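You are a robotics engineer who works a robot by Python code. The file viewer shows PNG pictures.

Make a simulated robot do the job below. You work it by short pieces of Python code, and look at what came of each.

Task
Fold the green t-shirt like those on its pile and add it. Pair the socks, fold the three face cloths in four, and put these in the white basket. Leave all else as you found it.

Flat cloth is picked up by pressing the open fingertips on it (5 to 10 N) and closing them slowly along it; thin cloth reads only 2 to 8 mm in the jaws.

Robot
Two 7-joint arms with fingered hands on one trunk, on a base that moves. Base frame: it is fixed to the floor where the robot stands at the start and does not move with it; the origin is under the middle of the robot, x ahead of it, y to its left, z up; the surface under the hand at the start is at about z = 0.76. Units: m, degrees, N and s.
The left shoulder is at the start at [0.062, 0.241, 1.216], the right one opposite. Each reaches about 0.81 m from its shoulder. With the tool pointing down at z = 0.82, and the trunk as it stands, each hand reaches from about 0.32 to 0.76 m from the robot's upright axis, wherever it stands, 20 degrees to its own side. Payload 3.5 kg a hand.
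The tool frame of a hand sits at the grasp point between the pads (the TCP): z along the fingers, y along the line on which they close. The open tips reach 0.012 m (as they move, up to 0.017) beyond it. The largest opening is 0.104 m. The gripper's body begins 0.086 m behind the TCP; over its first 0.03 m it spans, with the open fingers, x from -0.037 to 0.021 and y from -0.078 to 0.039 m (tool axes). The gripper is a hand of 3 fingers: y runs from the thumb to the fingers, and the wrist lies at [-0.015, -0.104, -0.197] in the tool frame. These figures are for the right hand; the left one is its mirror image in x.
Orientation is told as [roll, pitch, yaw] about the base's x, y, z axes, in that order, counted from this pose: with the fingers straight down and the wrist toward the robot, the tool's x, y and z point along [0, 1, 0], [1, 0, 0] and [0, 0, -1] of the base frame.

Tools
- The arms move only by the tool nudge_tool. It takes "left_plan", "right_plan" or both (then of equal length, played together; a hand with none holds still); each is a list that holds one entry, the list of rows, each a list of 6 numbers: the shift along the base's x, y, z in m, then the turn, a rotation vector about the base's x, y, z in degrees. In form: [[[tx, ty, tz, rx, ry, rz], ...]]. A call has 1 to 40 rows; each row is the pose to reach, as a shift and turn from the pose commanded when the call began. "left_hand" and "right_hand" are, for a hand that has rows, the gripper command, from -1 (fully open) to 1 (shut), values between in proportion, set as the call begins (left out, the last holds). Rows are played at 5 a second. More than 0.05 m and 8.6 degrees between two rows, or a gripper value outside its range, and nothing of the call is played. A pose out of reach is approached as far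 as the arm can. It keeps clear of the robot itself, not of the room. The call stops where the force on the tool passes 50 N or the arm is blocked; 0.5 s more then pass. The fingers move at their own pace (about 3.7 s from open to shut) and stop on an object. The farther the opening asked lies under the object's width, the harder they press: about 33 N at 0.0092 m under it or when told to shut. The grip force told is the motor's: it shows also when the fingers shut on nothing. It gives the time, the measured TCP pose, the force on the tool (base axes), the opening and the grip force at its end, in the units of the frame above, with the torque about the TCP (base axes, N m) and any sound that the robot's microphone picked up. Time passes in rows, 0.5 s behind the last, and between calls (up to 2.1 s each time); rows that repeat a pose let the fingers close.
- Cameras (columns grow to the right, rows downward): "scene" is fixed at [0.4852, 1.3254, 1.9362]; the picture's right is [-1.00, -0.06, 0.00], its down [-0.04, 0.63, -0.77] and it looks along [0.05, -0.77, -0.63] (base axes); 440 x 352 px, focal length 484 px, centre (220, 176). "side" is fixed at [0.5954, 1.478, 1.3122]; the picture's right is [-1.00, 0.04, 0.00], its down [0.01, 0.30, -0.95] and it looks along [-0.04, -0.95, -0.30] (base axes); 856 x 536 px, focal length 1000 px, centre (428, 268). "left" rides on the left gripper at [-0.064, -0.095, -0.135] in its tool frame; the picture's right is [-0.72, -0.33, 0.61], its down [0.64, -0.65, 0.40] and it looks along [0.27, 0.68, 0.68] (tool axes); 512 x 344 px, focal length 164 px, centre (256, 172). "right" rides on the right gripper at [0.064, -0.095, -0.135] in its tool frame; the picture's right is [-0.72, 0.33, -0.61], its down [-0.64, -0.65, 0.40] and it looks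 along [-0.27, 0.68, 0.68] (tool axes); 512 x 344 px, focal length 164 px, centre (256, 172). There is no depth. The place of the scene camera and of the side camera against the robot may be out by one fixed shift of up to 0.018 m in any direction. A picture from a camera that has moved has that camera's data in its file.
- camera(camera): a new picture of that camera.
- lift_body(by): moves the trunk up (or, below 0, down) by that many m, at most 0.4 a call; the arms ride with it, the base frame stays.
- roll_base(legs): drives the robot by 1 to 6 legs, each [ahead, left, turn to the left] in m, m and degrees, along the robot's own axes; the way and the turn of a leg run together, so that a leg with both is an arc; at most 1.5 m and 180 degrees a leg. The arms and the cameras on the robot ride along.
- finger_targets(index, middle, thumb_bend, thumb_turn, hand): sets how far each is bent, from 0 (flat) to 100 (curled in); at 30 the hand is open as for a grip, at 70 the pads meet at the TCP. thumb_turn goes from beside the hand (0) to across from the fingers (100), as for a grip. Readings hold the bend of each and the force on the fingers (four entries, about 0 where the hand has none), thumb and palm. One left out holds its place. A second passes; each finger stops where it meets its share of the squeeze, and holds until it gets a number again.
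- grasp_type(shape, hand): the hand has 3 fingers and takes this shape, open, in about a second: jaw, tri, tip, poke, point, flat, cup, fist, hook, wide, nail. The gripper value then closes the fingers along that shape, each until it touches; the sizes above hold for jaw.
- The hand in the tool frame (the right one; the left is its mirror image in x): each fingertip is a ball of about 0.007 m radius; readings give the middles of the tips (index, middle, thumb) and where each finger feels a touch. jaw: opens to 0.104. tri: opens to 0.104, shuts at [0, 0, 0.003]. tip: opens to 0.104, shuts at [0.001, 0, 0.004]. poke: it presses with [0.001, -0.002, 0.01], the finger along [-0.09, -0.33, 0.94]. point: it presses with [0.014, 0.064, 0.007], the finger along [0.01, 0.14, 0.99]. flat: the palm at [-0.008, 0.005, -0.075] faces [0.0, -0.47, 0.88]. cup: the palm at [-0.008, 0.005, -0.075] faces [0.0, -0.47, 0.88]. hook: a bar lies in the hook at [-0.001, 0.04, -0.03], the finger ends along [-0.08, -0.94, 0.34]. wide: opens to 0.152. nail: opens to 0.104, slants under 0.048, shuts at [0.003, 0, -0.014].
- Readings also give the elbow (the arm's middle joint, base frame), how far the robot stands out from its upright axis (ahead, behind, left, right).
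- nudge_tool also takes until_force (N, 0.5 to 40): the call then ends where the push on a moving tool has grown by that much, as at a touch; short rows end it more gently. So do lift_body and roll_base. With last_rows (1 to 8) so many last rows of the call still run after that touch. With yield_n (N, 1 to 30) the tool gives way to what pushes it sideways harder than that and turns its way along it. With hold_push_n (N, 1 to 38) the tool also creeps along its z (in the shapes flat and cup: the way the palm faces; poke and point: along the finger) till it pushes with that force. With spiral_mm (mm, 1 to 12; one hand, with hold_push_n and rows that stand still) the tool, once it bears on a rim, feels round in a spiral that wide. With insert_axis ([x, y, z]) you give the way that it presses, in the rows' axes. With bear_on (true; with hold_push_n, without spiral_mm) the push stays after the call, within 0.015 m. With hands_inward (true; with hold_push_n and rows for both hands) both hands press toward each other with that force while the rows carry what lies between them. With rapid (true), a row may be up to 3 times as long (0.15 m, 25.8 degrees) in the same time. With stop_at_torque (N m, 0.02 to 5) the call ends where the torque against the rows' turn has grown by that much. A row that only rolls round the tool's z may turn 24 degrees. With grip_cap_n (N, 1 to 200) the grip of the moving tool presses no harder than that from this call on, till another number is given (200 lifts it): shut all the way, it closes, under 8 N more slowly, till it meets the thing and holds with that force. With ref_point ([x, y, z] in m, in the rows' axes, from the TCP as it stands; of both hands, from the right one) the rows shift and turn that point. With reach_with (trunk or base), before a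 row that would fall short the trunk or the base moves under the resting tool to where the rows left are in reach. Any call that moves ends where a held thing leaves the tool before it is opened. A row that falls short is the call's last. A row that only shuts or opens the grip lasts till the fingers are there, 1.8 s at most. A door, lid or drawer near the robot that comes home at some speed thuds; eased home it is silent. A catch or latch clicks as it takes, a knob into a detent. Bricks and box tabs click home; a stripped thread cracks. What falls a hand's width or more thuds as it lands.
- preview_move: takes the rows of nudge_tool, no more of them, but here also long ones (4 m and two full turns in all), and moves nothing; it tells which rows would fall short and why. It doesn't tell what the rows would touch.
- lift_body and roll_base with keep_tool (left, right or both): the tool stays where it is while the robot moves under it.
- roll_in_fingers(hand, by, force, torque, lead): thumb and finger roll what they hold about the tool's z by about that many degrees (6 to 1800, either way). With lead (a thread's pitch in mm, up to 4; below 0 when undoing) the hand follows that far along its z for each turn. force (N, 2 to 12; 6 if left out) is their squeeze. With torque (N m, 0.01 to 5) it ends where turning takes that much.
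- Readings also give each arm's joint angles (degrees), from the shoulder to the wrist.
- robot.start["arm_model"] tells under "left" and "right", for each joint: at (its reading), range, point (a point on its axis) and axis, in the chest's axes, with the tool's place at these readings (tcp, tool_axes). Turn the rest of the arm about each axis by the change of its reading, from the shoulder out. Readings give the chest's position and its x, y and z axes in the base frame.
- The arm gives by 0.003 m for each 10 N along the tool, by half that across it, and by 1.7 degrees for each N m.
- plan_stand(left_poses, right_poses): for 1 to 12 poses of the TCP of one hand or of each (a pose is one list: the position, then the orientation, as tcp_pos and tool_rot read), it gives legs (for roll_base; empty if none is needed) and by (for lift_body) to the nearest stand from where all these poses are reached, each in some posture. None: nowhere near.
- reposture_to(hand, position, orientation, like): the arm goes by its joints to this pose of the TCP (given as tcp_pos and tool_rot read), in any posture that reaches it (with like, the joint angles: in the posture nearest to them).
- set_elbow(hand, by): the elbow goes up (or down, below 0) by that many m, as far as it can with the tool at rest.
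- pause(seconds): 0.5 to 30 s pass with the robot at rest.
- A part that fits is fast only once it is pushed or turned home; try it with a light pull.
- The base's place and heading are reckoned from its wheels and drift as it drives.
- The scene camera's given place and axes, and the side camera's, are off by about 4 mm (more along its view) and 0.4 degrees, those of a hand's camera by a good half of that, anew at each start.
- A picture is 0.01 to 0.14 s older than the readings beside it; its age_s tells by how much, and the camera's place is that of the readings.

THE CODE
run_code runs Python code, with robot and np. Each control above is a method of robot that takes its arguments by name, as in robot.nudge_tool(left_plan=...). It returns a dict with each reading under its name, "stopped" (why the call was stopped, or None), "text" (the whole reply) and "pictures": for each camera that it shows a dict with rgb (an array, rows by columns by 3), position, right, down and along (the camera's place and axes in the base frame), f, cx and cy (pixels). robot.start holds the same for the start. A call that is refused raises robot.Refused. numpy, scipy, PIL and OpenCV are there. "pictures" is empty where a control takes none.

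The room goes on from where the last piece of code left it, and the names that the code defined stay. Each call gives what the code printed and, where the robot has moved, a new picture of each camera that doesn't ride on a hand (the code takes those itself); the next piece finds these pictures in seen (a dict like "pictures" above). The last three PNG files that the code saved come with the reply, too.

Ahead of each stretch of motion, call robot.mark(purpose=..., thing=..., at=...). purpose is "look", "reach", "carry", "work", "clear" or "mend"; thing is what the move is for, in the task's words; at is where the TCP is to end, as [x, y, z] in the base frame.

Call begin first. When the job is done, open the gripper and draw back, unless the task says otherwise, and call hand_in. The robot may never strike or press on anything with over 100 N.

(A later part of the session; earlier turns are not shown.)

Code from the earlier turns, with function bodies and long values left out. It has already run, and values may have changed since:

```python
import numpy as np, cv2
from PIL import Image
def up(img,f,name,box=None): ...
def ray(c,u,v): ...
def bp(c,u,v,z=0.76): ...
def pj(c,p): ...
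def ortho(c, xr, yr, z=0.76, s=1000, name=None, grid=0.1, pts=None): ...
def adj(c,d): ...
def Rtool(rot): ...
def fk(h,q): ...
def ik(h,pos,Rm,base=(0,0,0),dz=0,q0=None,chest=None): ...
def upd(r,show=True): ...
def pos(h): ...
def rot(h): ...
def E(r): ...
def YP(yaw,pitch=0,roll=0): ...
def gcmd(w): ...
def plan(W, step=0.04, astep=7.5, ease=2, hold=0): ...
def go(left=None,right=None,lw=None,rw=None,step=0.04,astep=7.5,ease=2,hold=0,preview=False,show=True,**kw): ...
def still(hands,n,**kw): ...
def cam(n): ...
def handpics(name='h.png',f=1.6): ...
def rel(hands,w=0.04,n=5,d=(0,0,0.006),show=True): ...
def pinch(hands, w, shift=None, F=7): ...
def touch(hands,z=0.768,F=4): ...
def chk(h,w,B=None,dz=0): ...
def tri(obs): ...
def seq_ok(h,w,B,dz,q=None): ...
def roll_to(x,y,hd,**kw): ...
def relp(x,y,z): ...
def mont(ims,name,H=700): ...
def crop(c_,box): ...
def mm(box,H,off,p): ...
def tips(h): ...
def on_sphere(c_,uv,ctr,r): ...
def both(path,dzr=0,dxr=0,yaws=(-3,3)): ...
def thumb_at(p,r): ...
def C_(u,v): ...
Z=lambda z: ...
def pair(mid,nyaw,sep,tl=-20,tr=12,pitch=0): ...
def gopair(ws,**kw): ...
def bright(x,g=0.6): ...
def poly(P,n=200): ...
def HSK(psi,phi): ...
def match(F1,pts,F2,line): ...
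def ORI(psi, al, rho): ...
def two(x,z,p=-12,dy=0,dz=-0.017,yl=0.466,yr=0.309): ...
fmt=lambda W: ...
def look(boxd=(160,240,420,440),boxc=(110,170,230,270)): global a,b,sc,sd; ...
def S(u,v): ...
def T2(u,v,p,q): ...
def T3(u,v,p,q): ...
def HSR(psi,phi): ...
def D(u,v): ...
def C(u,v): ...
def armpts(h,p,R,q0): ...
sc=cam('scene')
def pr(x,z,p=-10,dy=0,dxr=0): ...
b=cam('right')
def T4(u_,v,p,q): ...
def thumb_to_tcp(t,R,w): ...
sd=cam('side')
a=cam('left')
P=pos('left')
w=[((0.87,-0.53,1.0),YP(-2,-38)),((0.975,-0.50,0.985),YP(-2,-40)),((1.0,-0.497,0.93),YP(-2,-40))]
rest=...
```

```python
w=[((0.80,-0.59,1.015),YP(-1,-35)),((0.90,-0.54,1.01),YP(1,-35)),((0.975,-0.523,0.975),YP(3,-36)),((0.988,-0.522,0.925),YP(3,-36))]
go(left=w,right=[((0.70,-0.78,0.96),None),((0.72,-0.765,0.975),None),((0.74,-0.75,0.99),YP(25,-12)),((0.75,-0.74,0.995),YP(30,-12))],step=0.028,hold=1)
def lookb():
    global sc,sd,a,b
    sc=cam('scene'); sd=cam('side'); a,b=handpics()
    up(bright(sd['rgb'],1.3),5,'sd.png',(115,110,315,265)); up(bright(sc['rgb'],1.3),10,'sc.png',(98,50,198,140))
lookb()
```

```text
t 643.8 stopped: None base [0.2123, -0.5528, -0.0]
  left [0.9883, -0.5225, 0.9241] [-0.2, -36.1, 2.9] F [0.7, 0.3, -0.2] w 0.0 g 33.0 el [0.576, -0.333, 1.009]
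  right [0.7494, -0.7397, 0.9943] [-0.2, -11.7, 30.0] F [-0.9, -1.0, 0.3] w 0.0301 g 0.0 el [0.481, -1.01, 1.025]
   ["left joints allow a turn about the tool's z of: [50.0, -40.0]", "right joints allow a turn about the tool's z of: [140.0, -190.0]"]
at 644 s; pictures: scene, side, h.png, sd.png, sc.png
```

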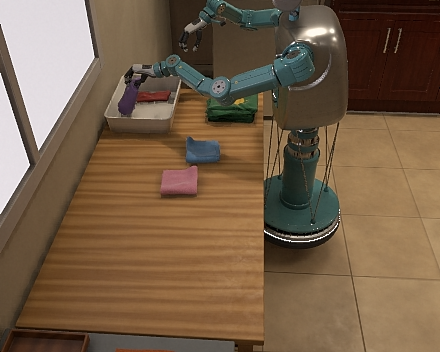

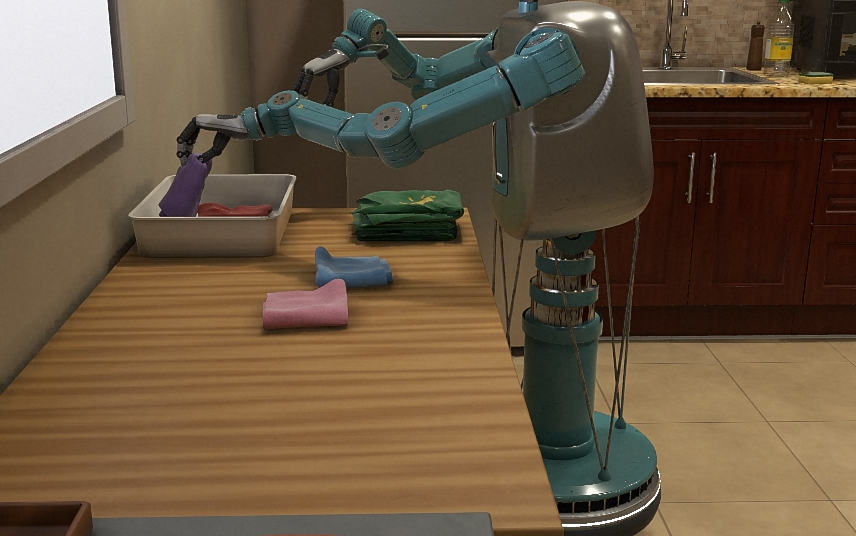

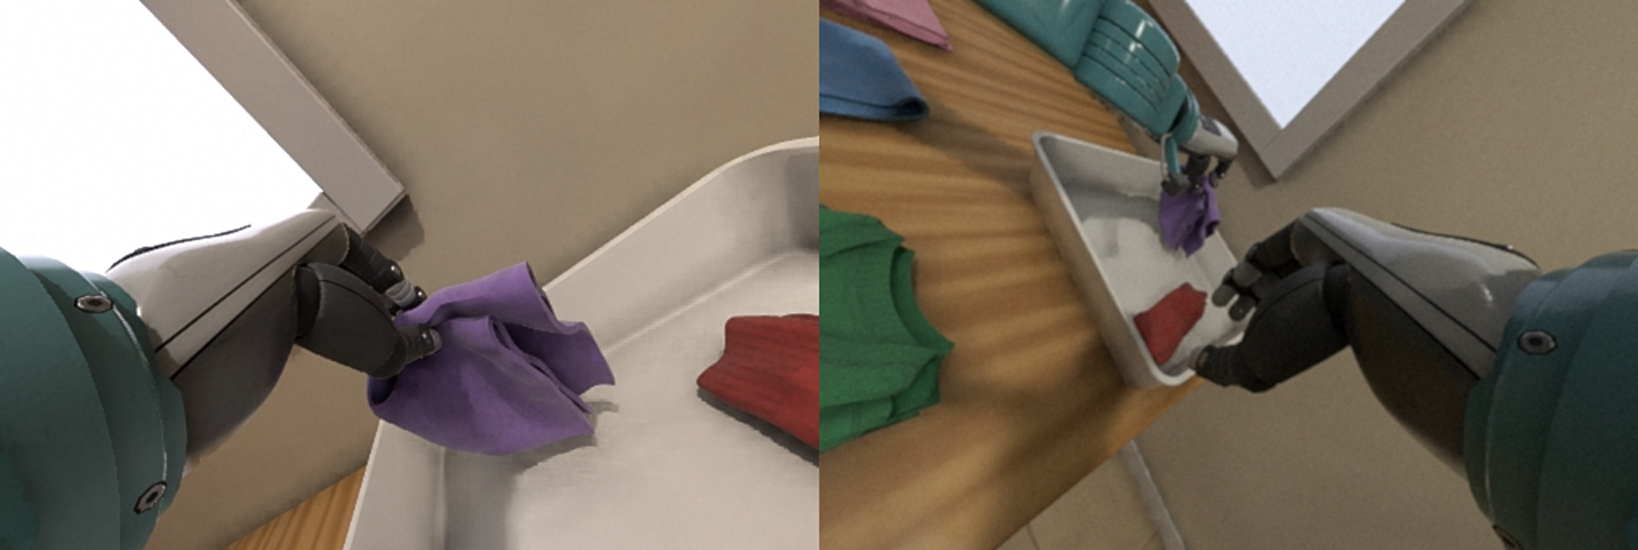

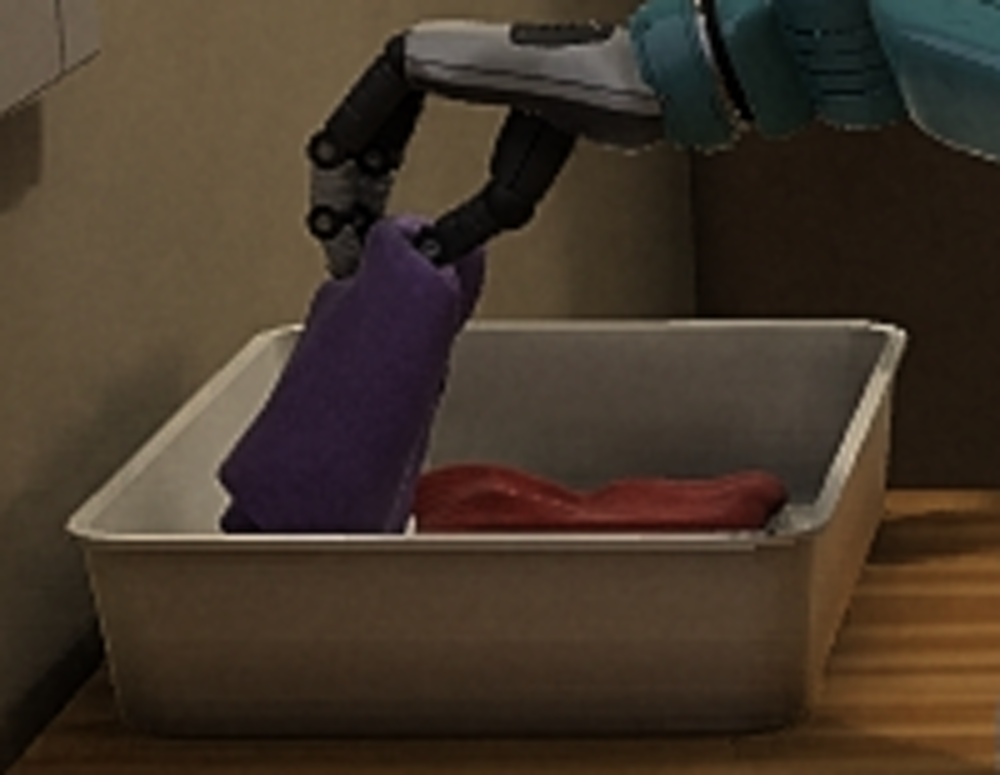

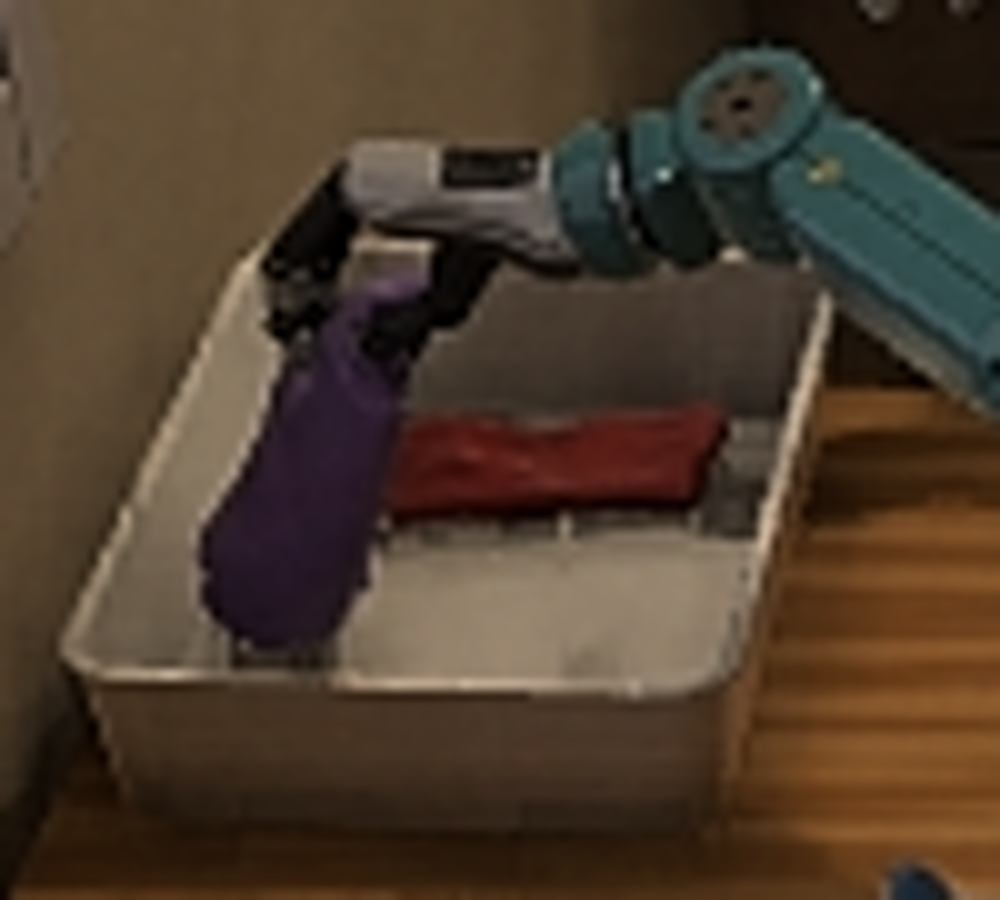

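```python
w=[((0.987,-0.521,0.905),YP(3,-36)),((0.965,-0.515,0.891),YP(3,-35)),((0.935,-0.507,0.872),YP(2,-31)),((0.905,-0.502,0.842),YP(1,-23))]
go(left=w,step=0.012,astep=4)
lookb()
```

```text
t 647.0 stopped: None base [0.2123, -0.5528, -0.0]
  left [0.9056, -0.5012, 0.8419] [0.3, -22.8, 1.0] F [1.2, 0.2, -0.6] w 0.0 g 32.7 el [0.55, -0.279, 0.966]
  right [0.7495, -0.7399, 0.9943] [-0.2, -11.7, 30.0] F [-1.0, -1.0, 0.3] w 0.0301 g 0.0 el [0.48, -1.01, 1.025]
   ["left joints allow a turn about the tool's z of: [60.0, -70.0]"]
at 647 s; pictures: scene, side, h.png, sd.png, sc.png
```

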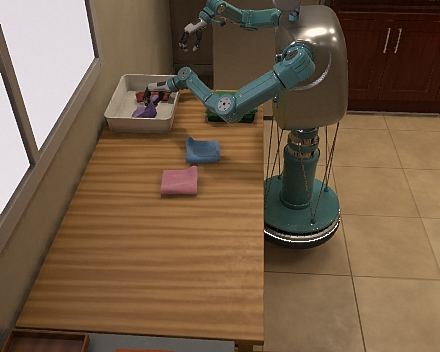

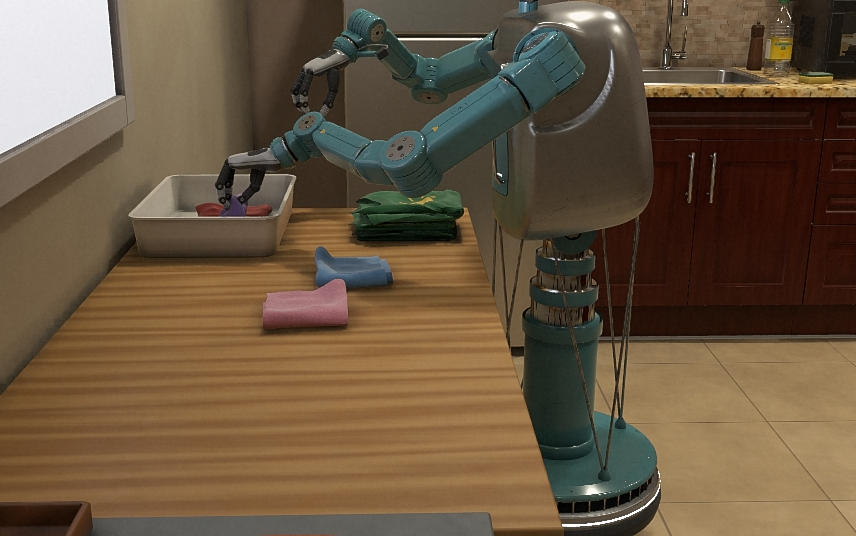

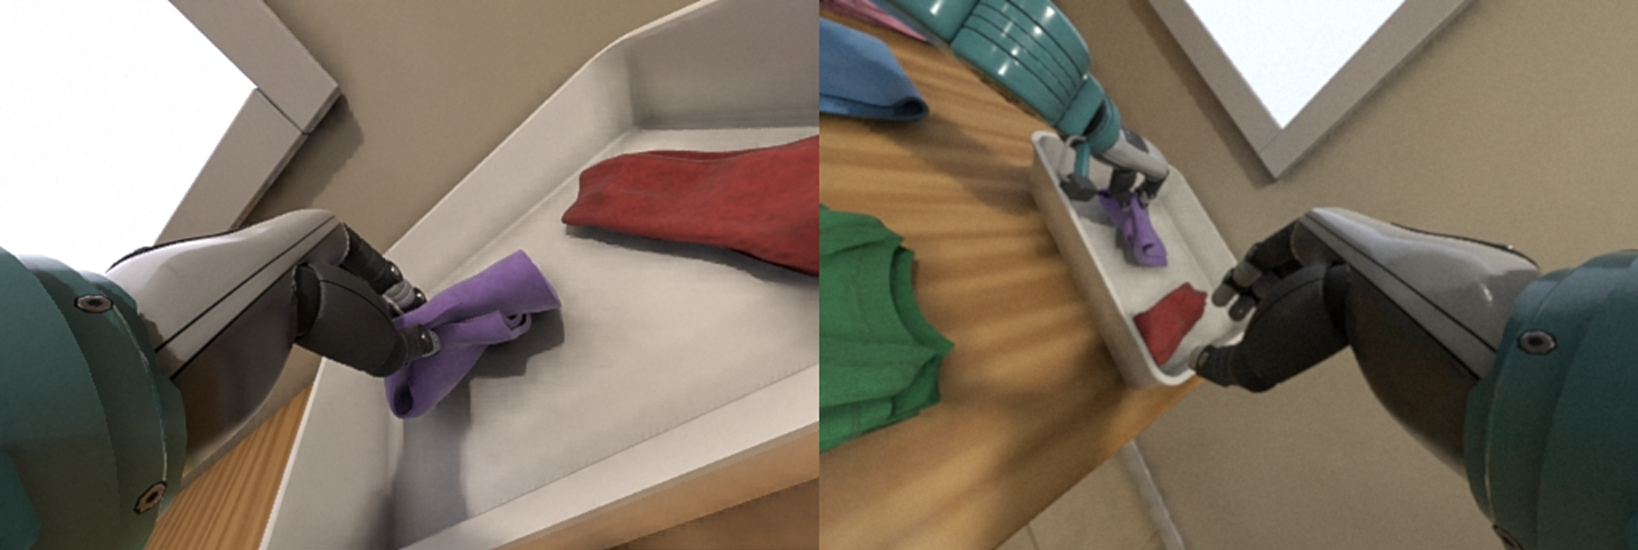

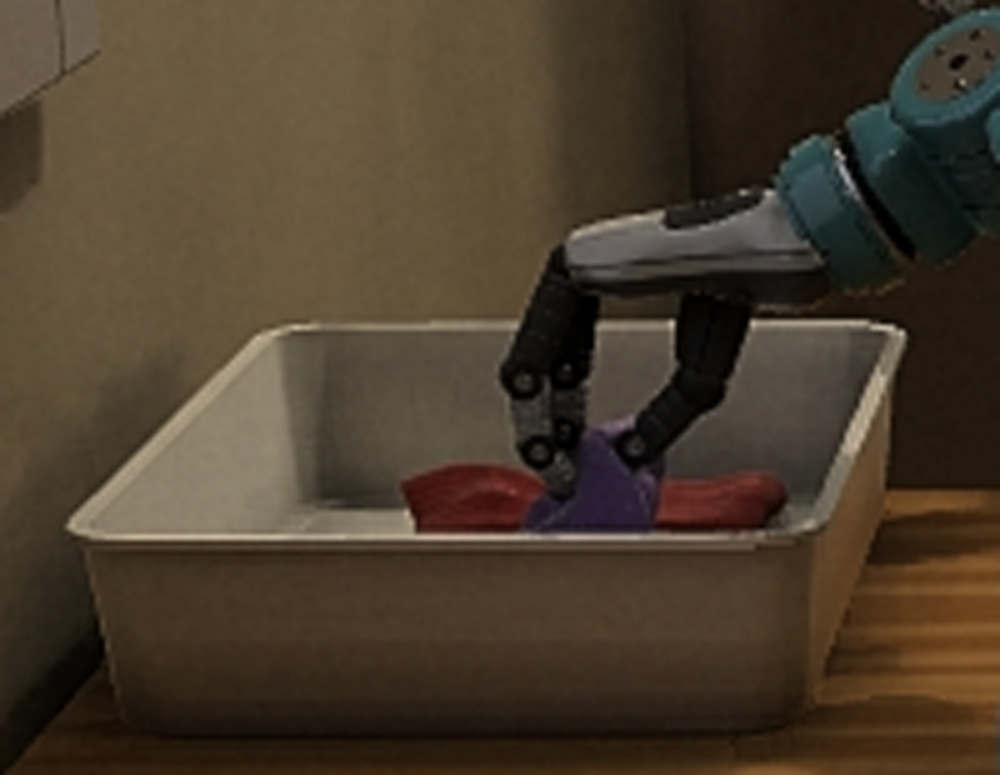

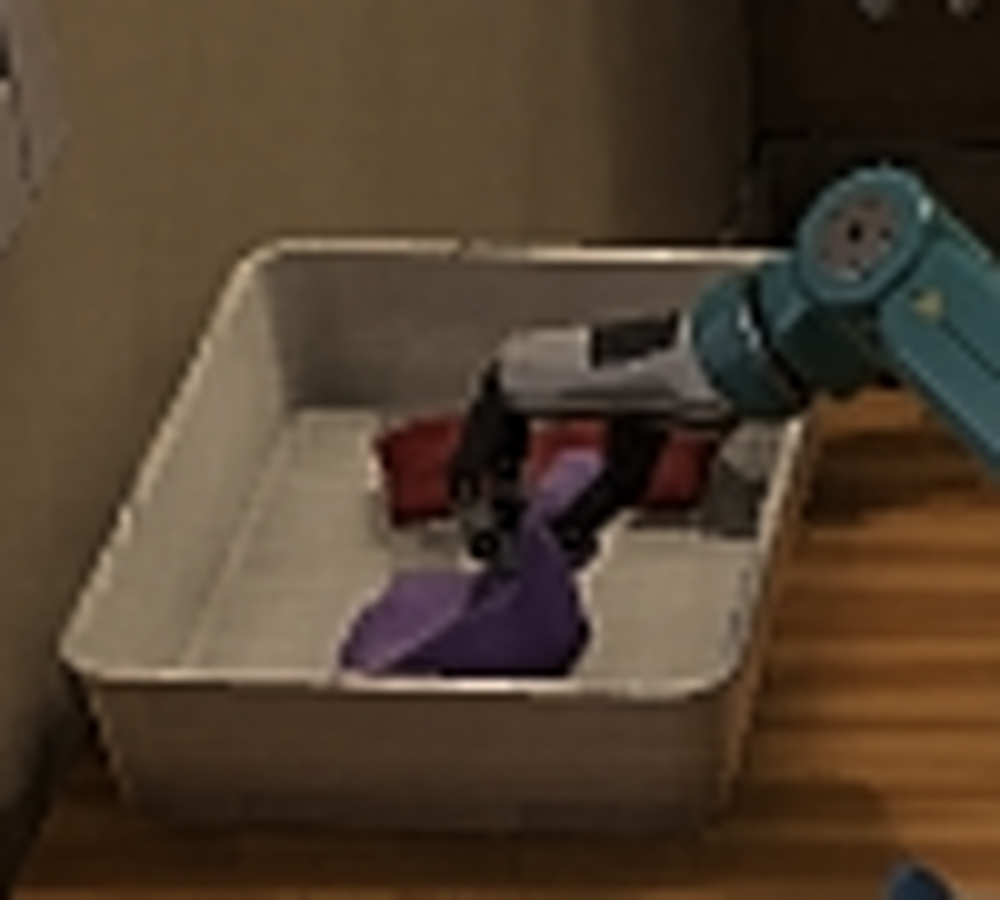

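```python
up(bright(b['rgb'],1.5),12,'h.png',(160,105,240,180)); up(bright(a['rgb'],1.3),7,'h2.png',(230,140,370,275))
```

```text
at 647 s; pictures: h.png, h2.png
```

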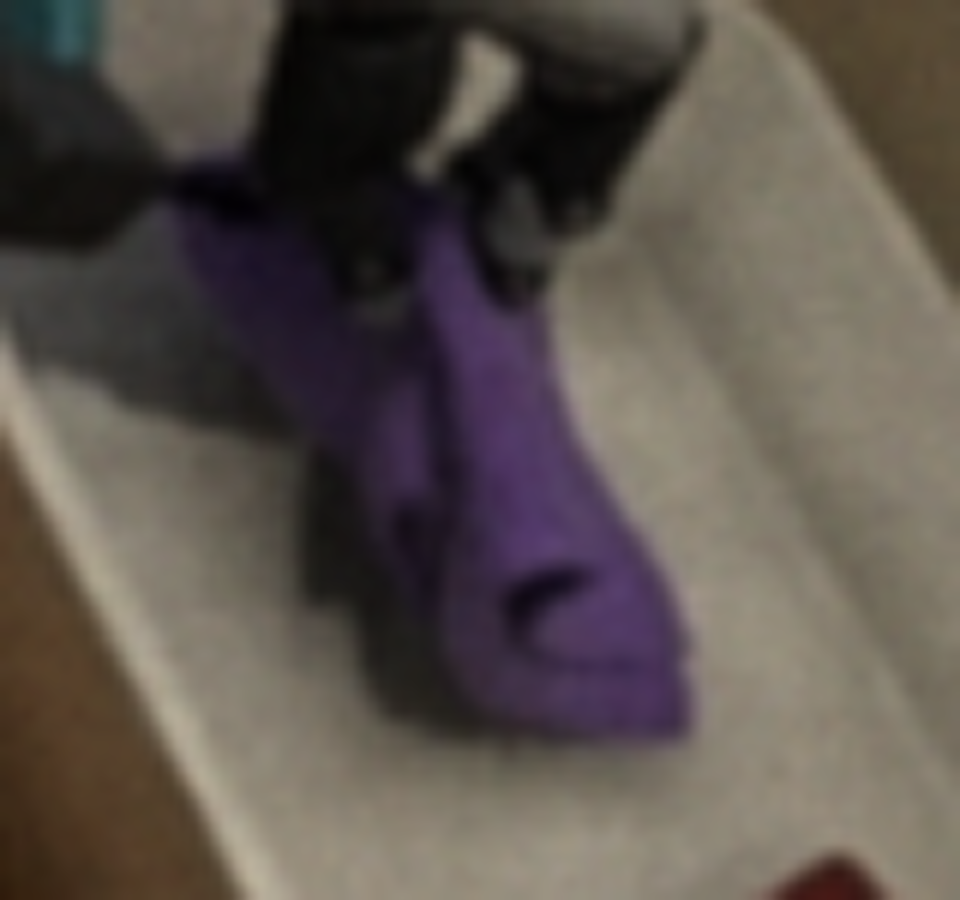

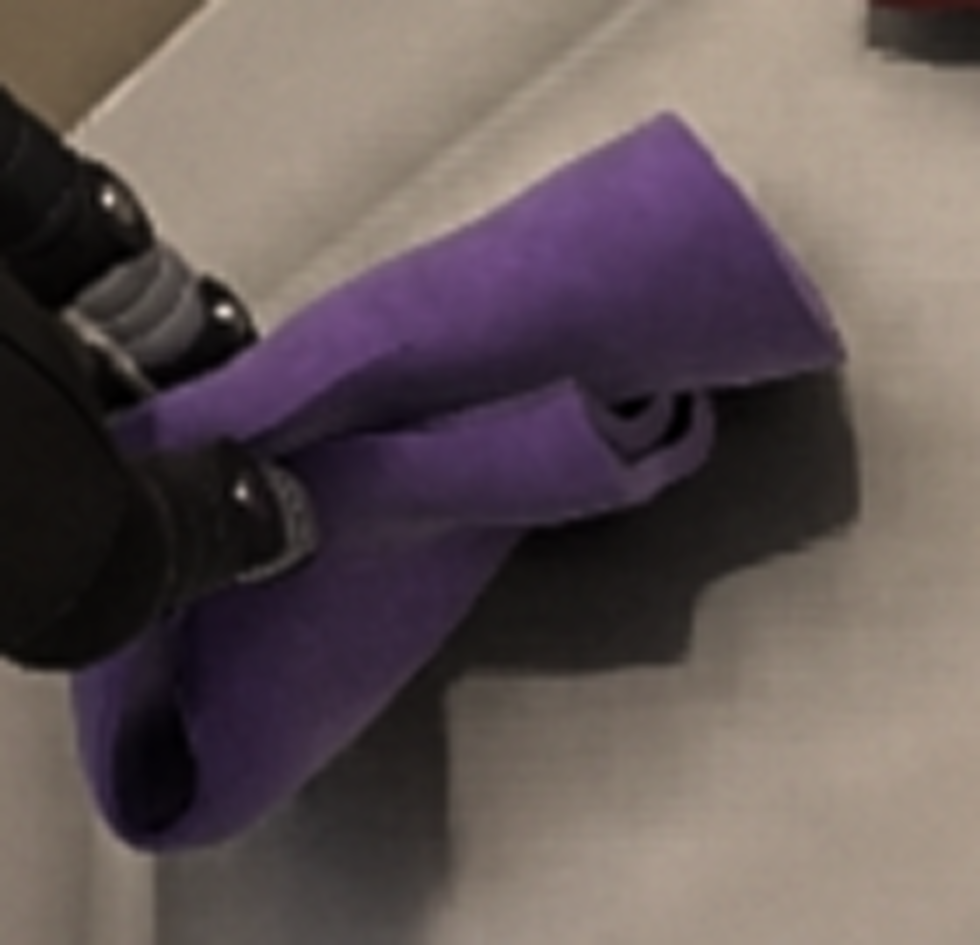

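```python
go(left=[((0.891,-0.50,0.818),YP(0,-14)),((0.886,-0.50,0.793),YP(0,-6))],step=0.01,astep=4)
robot.mark(purpose='clear',thing='purple face cloth',at=[0.86,-0.47,0.94])
go(left=[((0.877,-0.50,0.794),YP(0,-4)),((0.876,-0.50,0.798),YP(0,-3))],lw=0.042,step=0.002,astep=1,ease=0,hold=1)
go(left=[((0.876,-0.50,0.85),YP(0,-4)),((0.872,-0.485,0.93),YP(0,-10))],step=0.022)
lookb()
```

```text
t 648.8 stopped: None base [0.2123, -0.5528, -0.0]
  left [0.8853, -0.5007, 0.7943] [-0.2, -6.3, 0.1] F [0.2, 0.5, 2.2] w 0.0 g 33.2 el [0.556, -0.294, 0.972]
  right [0.7493, -0.7399, 0.9945] [-0.2, -11.8, 30.0] F [-0.9, -1.0, 0.2] w 0.0301 g 0.0 el [0.48, -1.01, 1.025]
   ["left joints allow a turn about the tool's z of: [70.0, -50.0]"]
t 650.4 stopped: None base [0.2123, -0.5528, -0.0]
  left [0.8759, -0.4999, 0.7966] [0.1, -2.8, 0.1] F [0.6, -0.7, -0.3] w 0.043 g 0.1 el [0.558, -0.294, 0.975]
  right [0.7495, -0.7399, 0.9944] [-0.2, -11.7, 30.0] F [-1.0, -1.1, 0.1] w 0.0301 g 0.1 el [0.48, -1.01, 1.025]
   ["left joints allow a turn about the tool's z of: [70.0, -50.0]"]
t 652.4 stopped: None base [0.2123, -0.5528, -0.0]
  left [0.8719, -0.4841, 0.9302] [0.1, -10.0, 0.0] F [1.0, -0.1, 0.2] w 0.043 g 0.1 el [0.573, -0.262, 1.011]
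  right [0.7494, -0.7397, 0.9946] [-0.2, -11.7, 30.0] F [-1.2, -1.0, -0.2] w 0.0301 g 0.0 el [0.48, -1.01, 1.025]
   ["left joints allow a turn about the tool's z of: [100.0, -80.0]"]
at 652 s; pictures: scene, side, h.png, sd.png, sc.png
```

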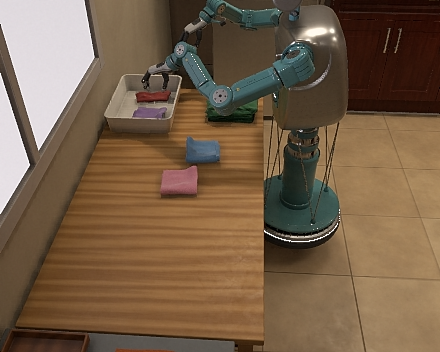

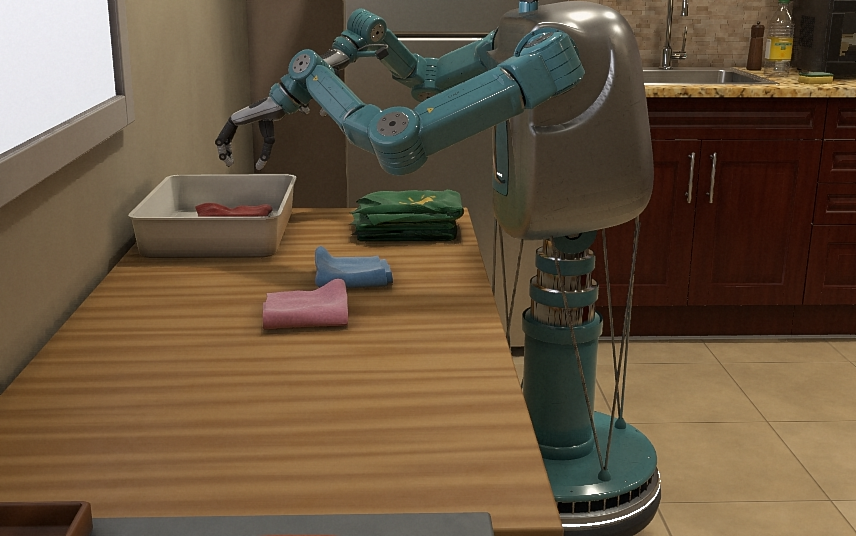

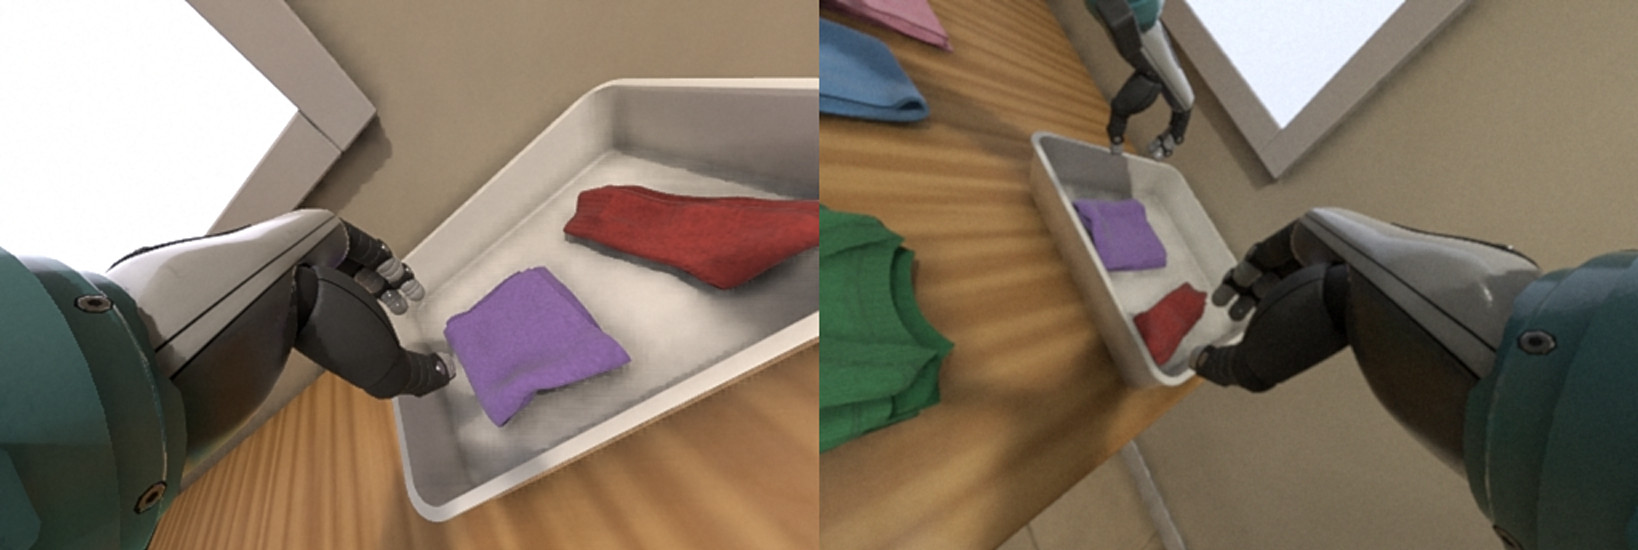

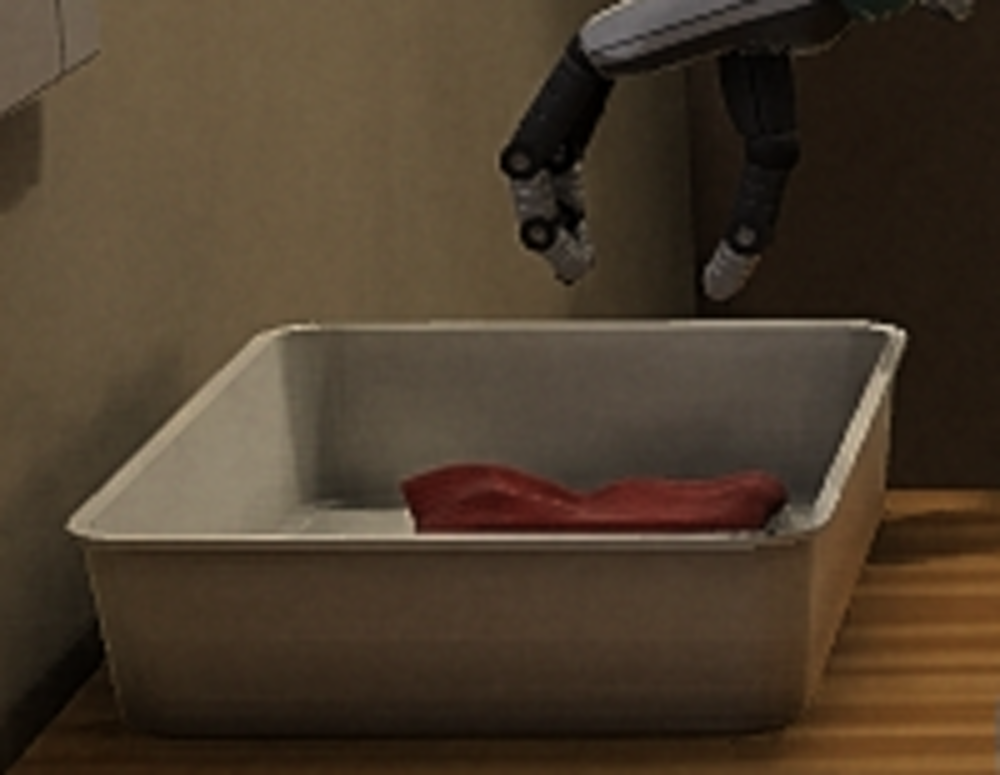

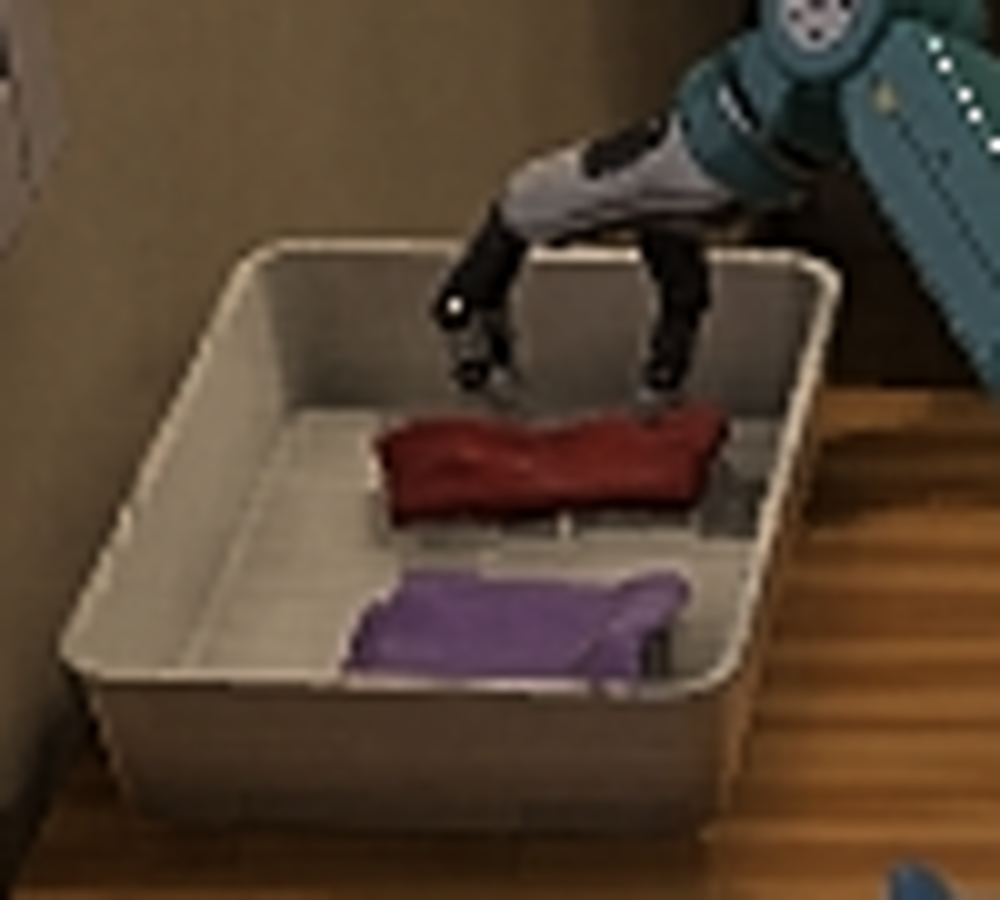

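```python
ortho(a,(0.79,1.08),(-0.78,-0.37),z=0.783,s=2400,name='o1.png',grid=0.05)
A=cv2.resize(bright(a['rgb'],1.2)[155:275,270:405],None,fx=6,fy=6,interpolation=cv2.INTER_CUBIC); Bq=cv2.resize(bright(b['rgb'],1.5)[115:175,150:225],None,fx=12,fy=12,interpolation=cv2.INTER_CUBIC)
Image.fromarray(np.concatenate([A,Bq],1)).save('h.png')
up(bright(b['rgb'],1.5),9,'h2.png',(0,0,100,90))
```

```text
at 652 s; pictures: o1.png, h.png, h2.png
```

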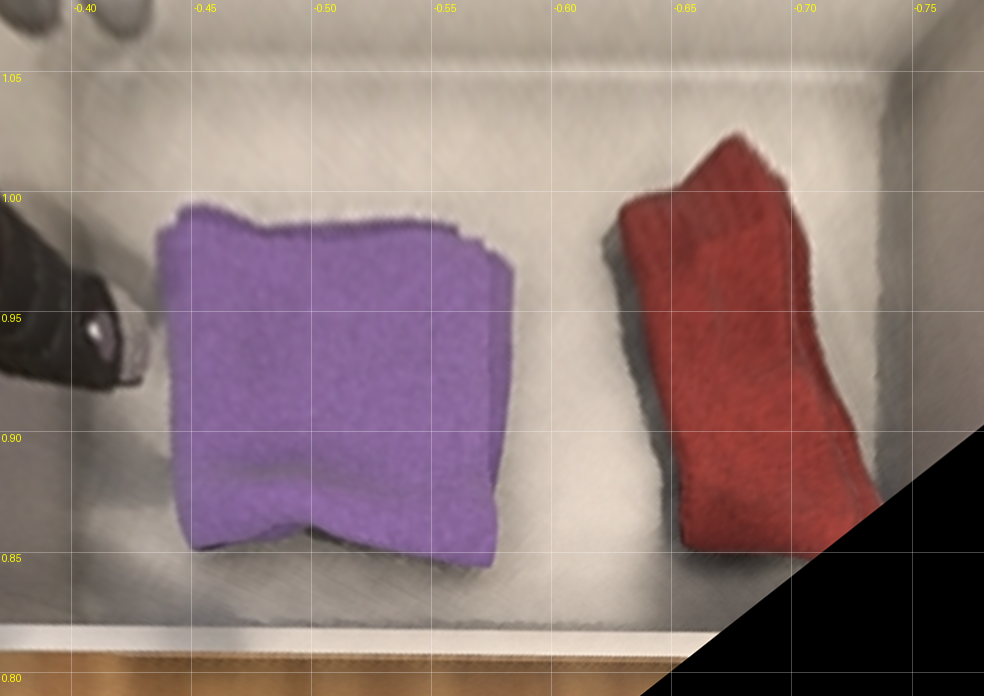

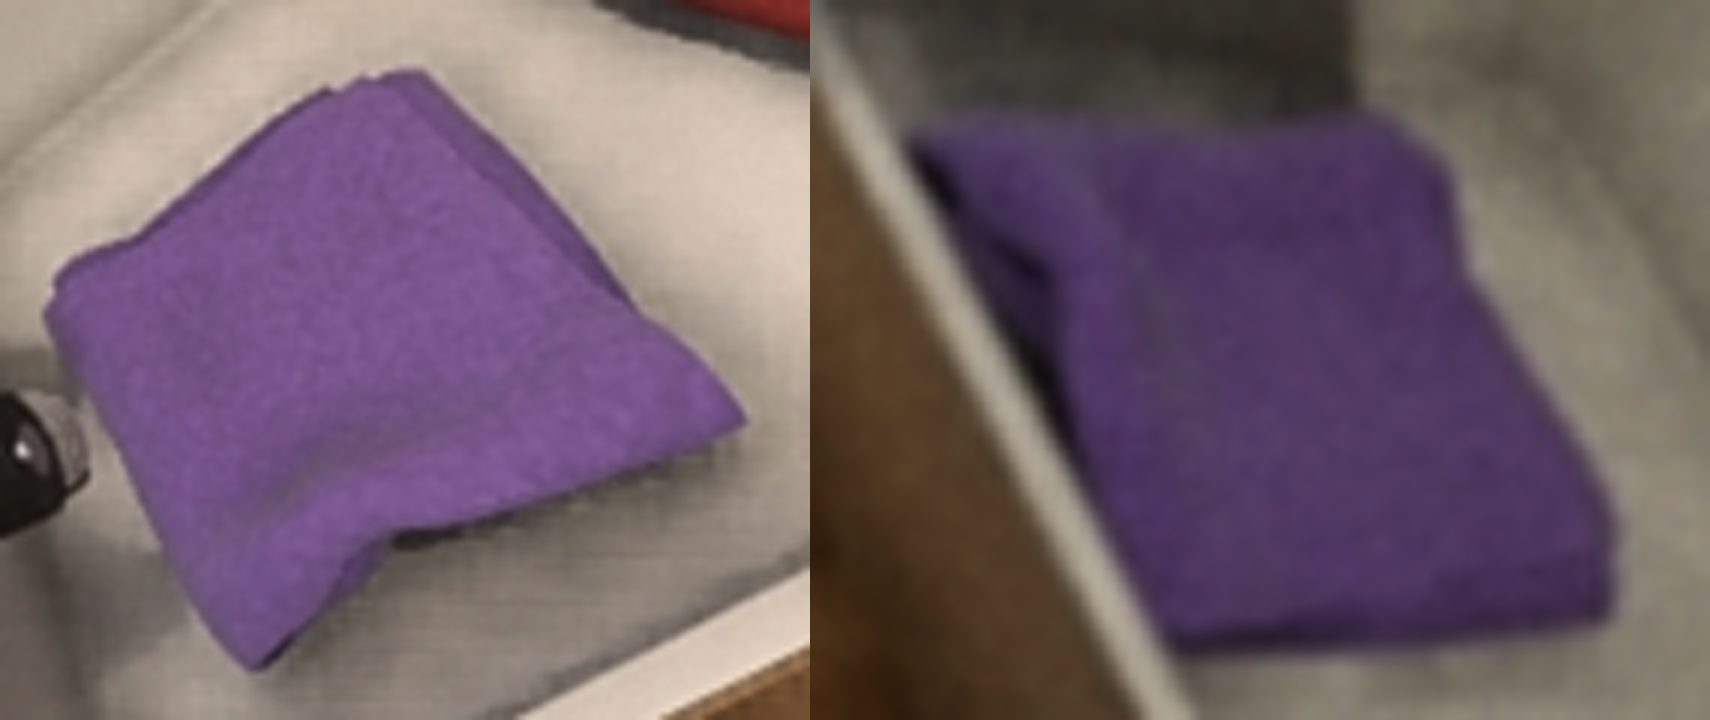

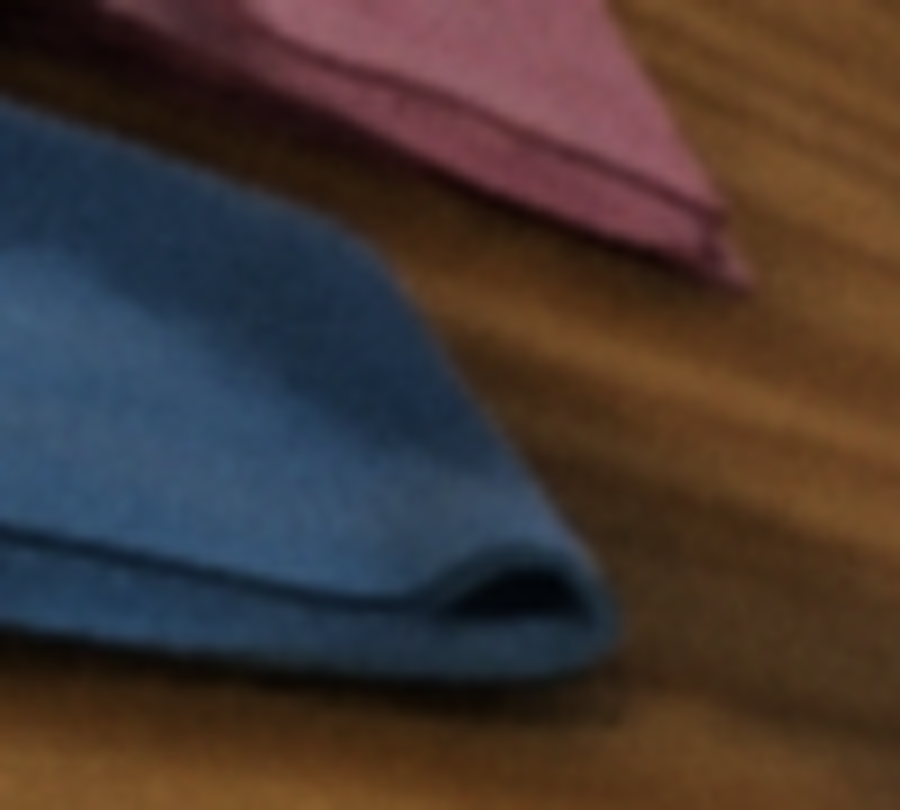

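```python
w=[((0.82,-0.36,0.94),YP(3,-12)),((0.73,-0.16,0.91),YP(5,-12)),((0.68,-0.045,0.865),YP(3,-12))]
chk('left',w+[((0.672,-0.04,0.779),YP(2,-12))],dz=-0.08)
robot.mark(purpose='reach',thing='pink face cloth',at=[0.672,-0.04,0.779])
go(left=w,lw=0.047,step=0.04)
a=cam('left'); sd=cam('side'); sc=cam('scene')
ortho(a,(0.60,0.83),(-0.17,0.06),z=0.772,s=3200,name='o1.png',grid=0.02); up(bright(a['rgb'],1.2),5,'h.png',(220,130,440,344))
```

```text
left [ 0.82 -0.36  0.94] [  0. -12.   3.] [ 63.  34. -49. 104.  27. -84.  50.] 0.0 [ 0.5  -0.16  1.01]
left [ 0.73 -0.16  0.91] [ -0. -12.   5.] [ 50.  79. -49. 117.  43. -54.  53.] 0.0 [ 0.34 -0.02  1.09]
left [ 0.68  -0.045  0.865] [  0. -12.   3.] [ 42.  96. -59. 107.  54. -21.  42.] 0.0 [ 0.28 -0.01  1.15]
left [ 0.672 -0.04   0.779] [  0. -12.   2.] [ 33.  89. -62.  99.  26. -12.  65.] 0.0 [ 0.3  -0.01  1.11]
t 655.7 stopped: None base [0.2123, -0.5528, -0.0]
  left [0.6799, -0.0453, 0.8653] [-0.1, -11.9, 3.1] F [0.2, -0.2, -0.1] w 0.0458 g 0.1 el [0.303, -0.015, 1.19]
  right [0.7495, -0.7398, 0.9946] [-0.2, -11.7, 30.0] F [-1.4, -0.9, 0.1] w 0.0301 g 0.1 el [0.481, -1.01, 1.024]
   ["left joints allow a turn about the tool's z of: [320.0, -150.0]"]
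at 656 s; pictures: scene, side, o1.png, h.png
```

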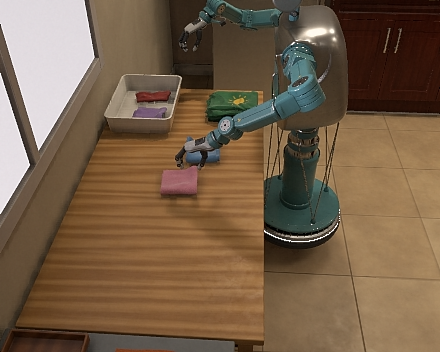

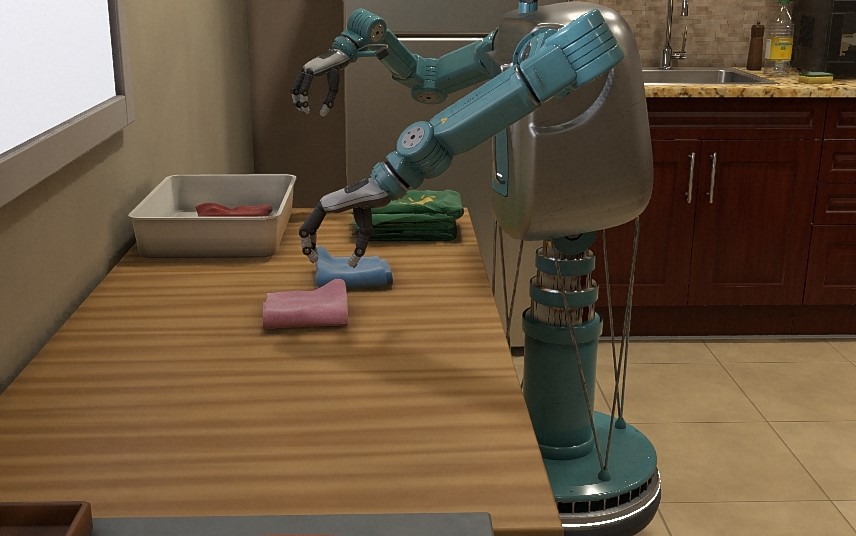

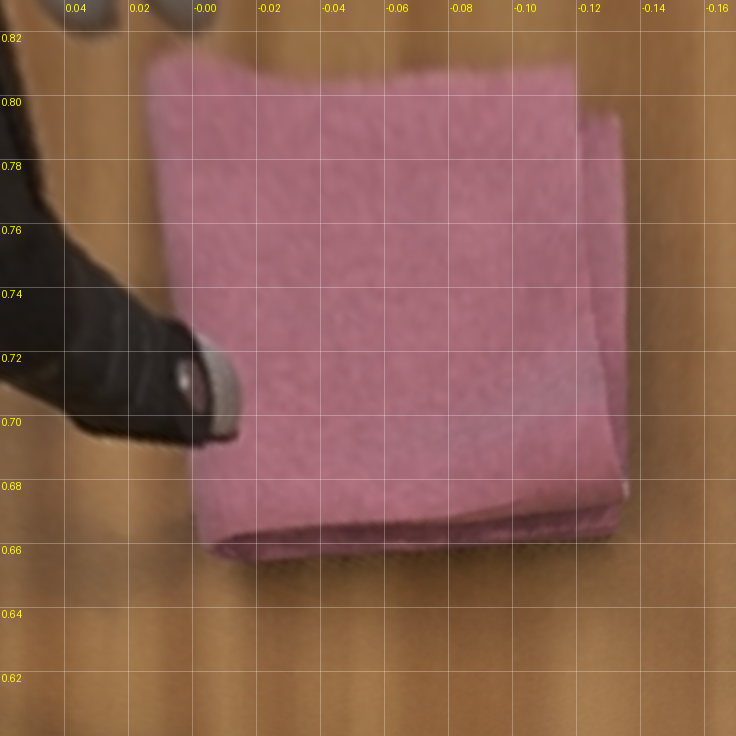

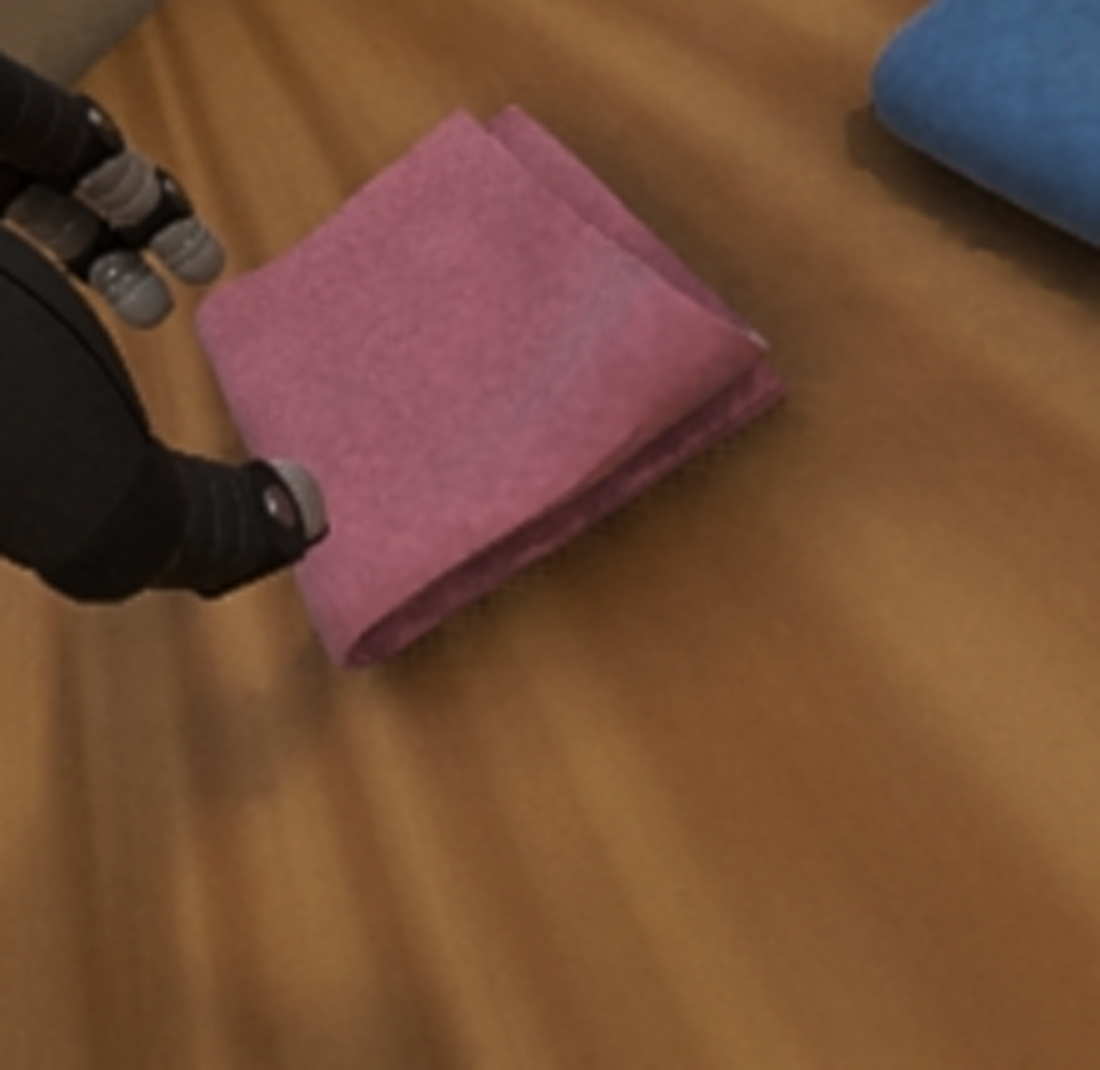

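```python
Rg=YP(4,-12); T=np.array([0.645,-0.057,0.769]); G=thumb_to_tcp(T,Rg,0.047); print(G)
go(left=[(G+[0,0,0.018],Rg)],step=0.025)
go(left=[(G+[0,0,-0.006],None)],step=0.005,ease=0,until_force=4)
print(tips('left').round(4))
a=cam('left'); up(bright(a['rgb'],1.3),5,'h.png',(180,110,400,300))
```

```text
[ 0.67511438 -0.0548942   0.77848366]
t 657.0 stopped: None base [0.2123, -0.5528, -0.0]
  left [0.6755, -0.0559, 0.7962] [-0.2, -12.4, 3.6] F [0.7, -0.1, 0.3] w 0.0458 g 0.0 el [0.313, -0.01, 1.138]
  right [0.7495, -0.7398, 0.9945] [-0.2, -11.7, 30.0] F [-0.9, -0.9, 0.1] w 0.0301 g 0.1 el [0.481, -1.01, 1.024]
   ["left joints allow a turn about the tool's z of: [10.0, -150.0]"]
t 658.6 stopped: stopped in row 5 (left hand): the force on the tool changed by as much as was asked; the commanded pose now lies on the row's line, as far along as the tool got base [0.2123, -0.5528, -0.0]
  left [0.6754, -0.0547, 0.7792] [-0.1, -12.4, 3.6] F [0.6, 0.9, 1.6] w 0.0469 g 0.0 el [0.318, -0.01, 1.1269]
  right [0.7492, -0.74, 0.9946] [-0.2, -11.7, 30.0] F [-1.1, -0.9, 0.6] w 0.0301 g 0.0 el [0.481, -1.01, 1.024]
   ["left joints allow a turn about the tool's z of: [10.0, -160.0]", "stopped in row 5 (left hand): the force on the tool changed by as much as was asked; the commanded pose now lies on the row's line, as far along as the tool got"]
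[[ 0.7053 -0.0582  0.782 ]
 [ 0.7056 -0.0407  0.7818]
 [ 0.6458 -0.0567  0.7693]]
at 659 s; pictures: scene, side, h.png
```

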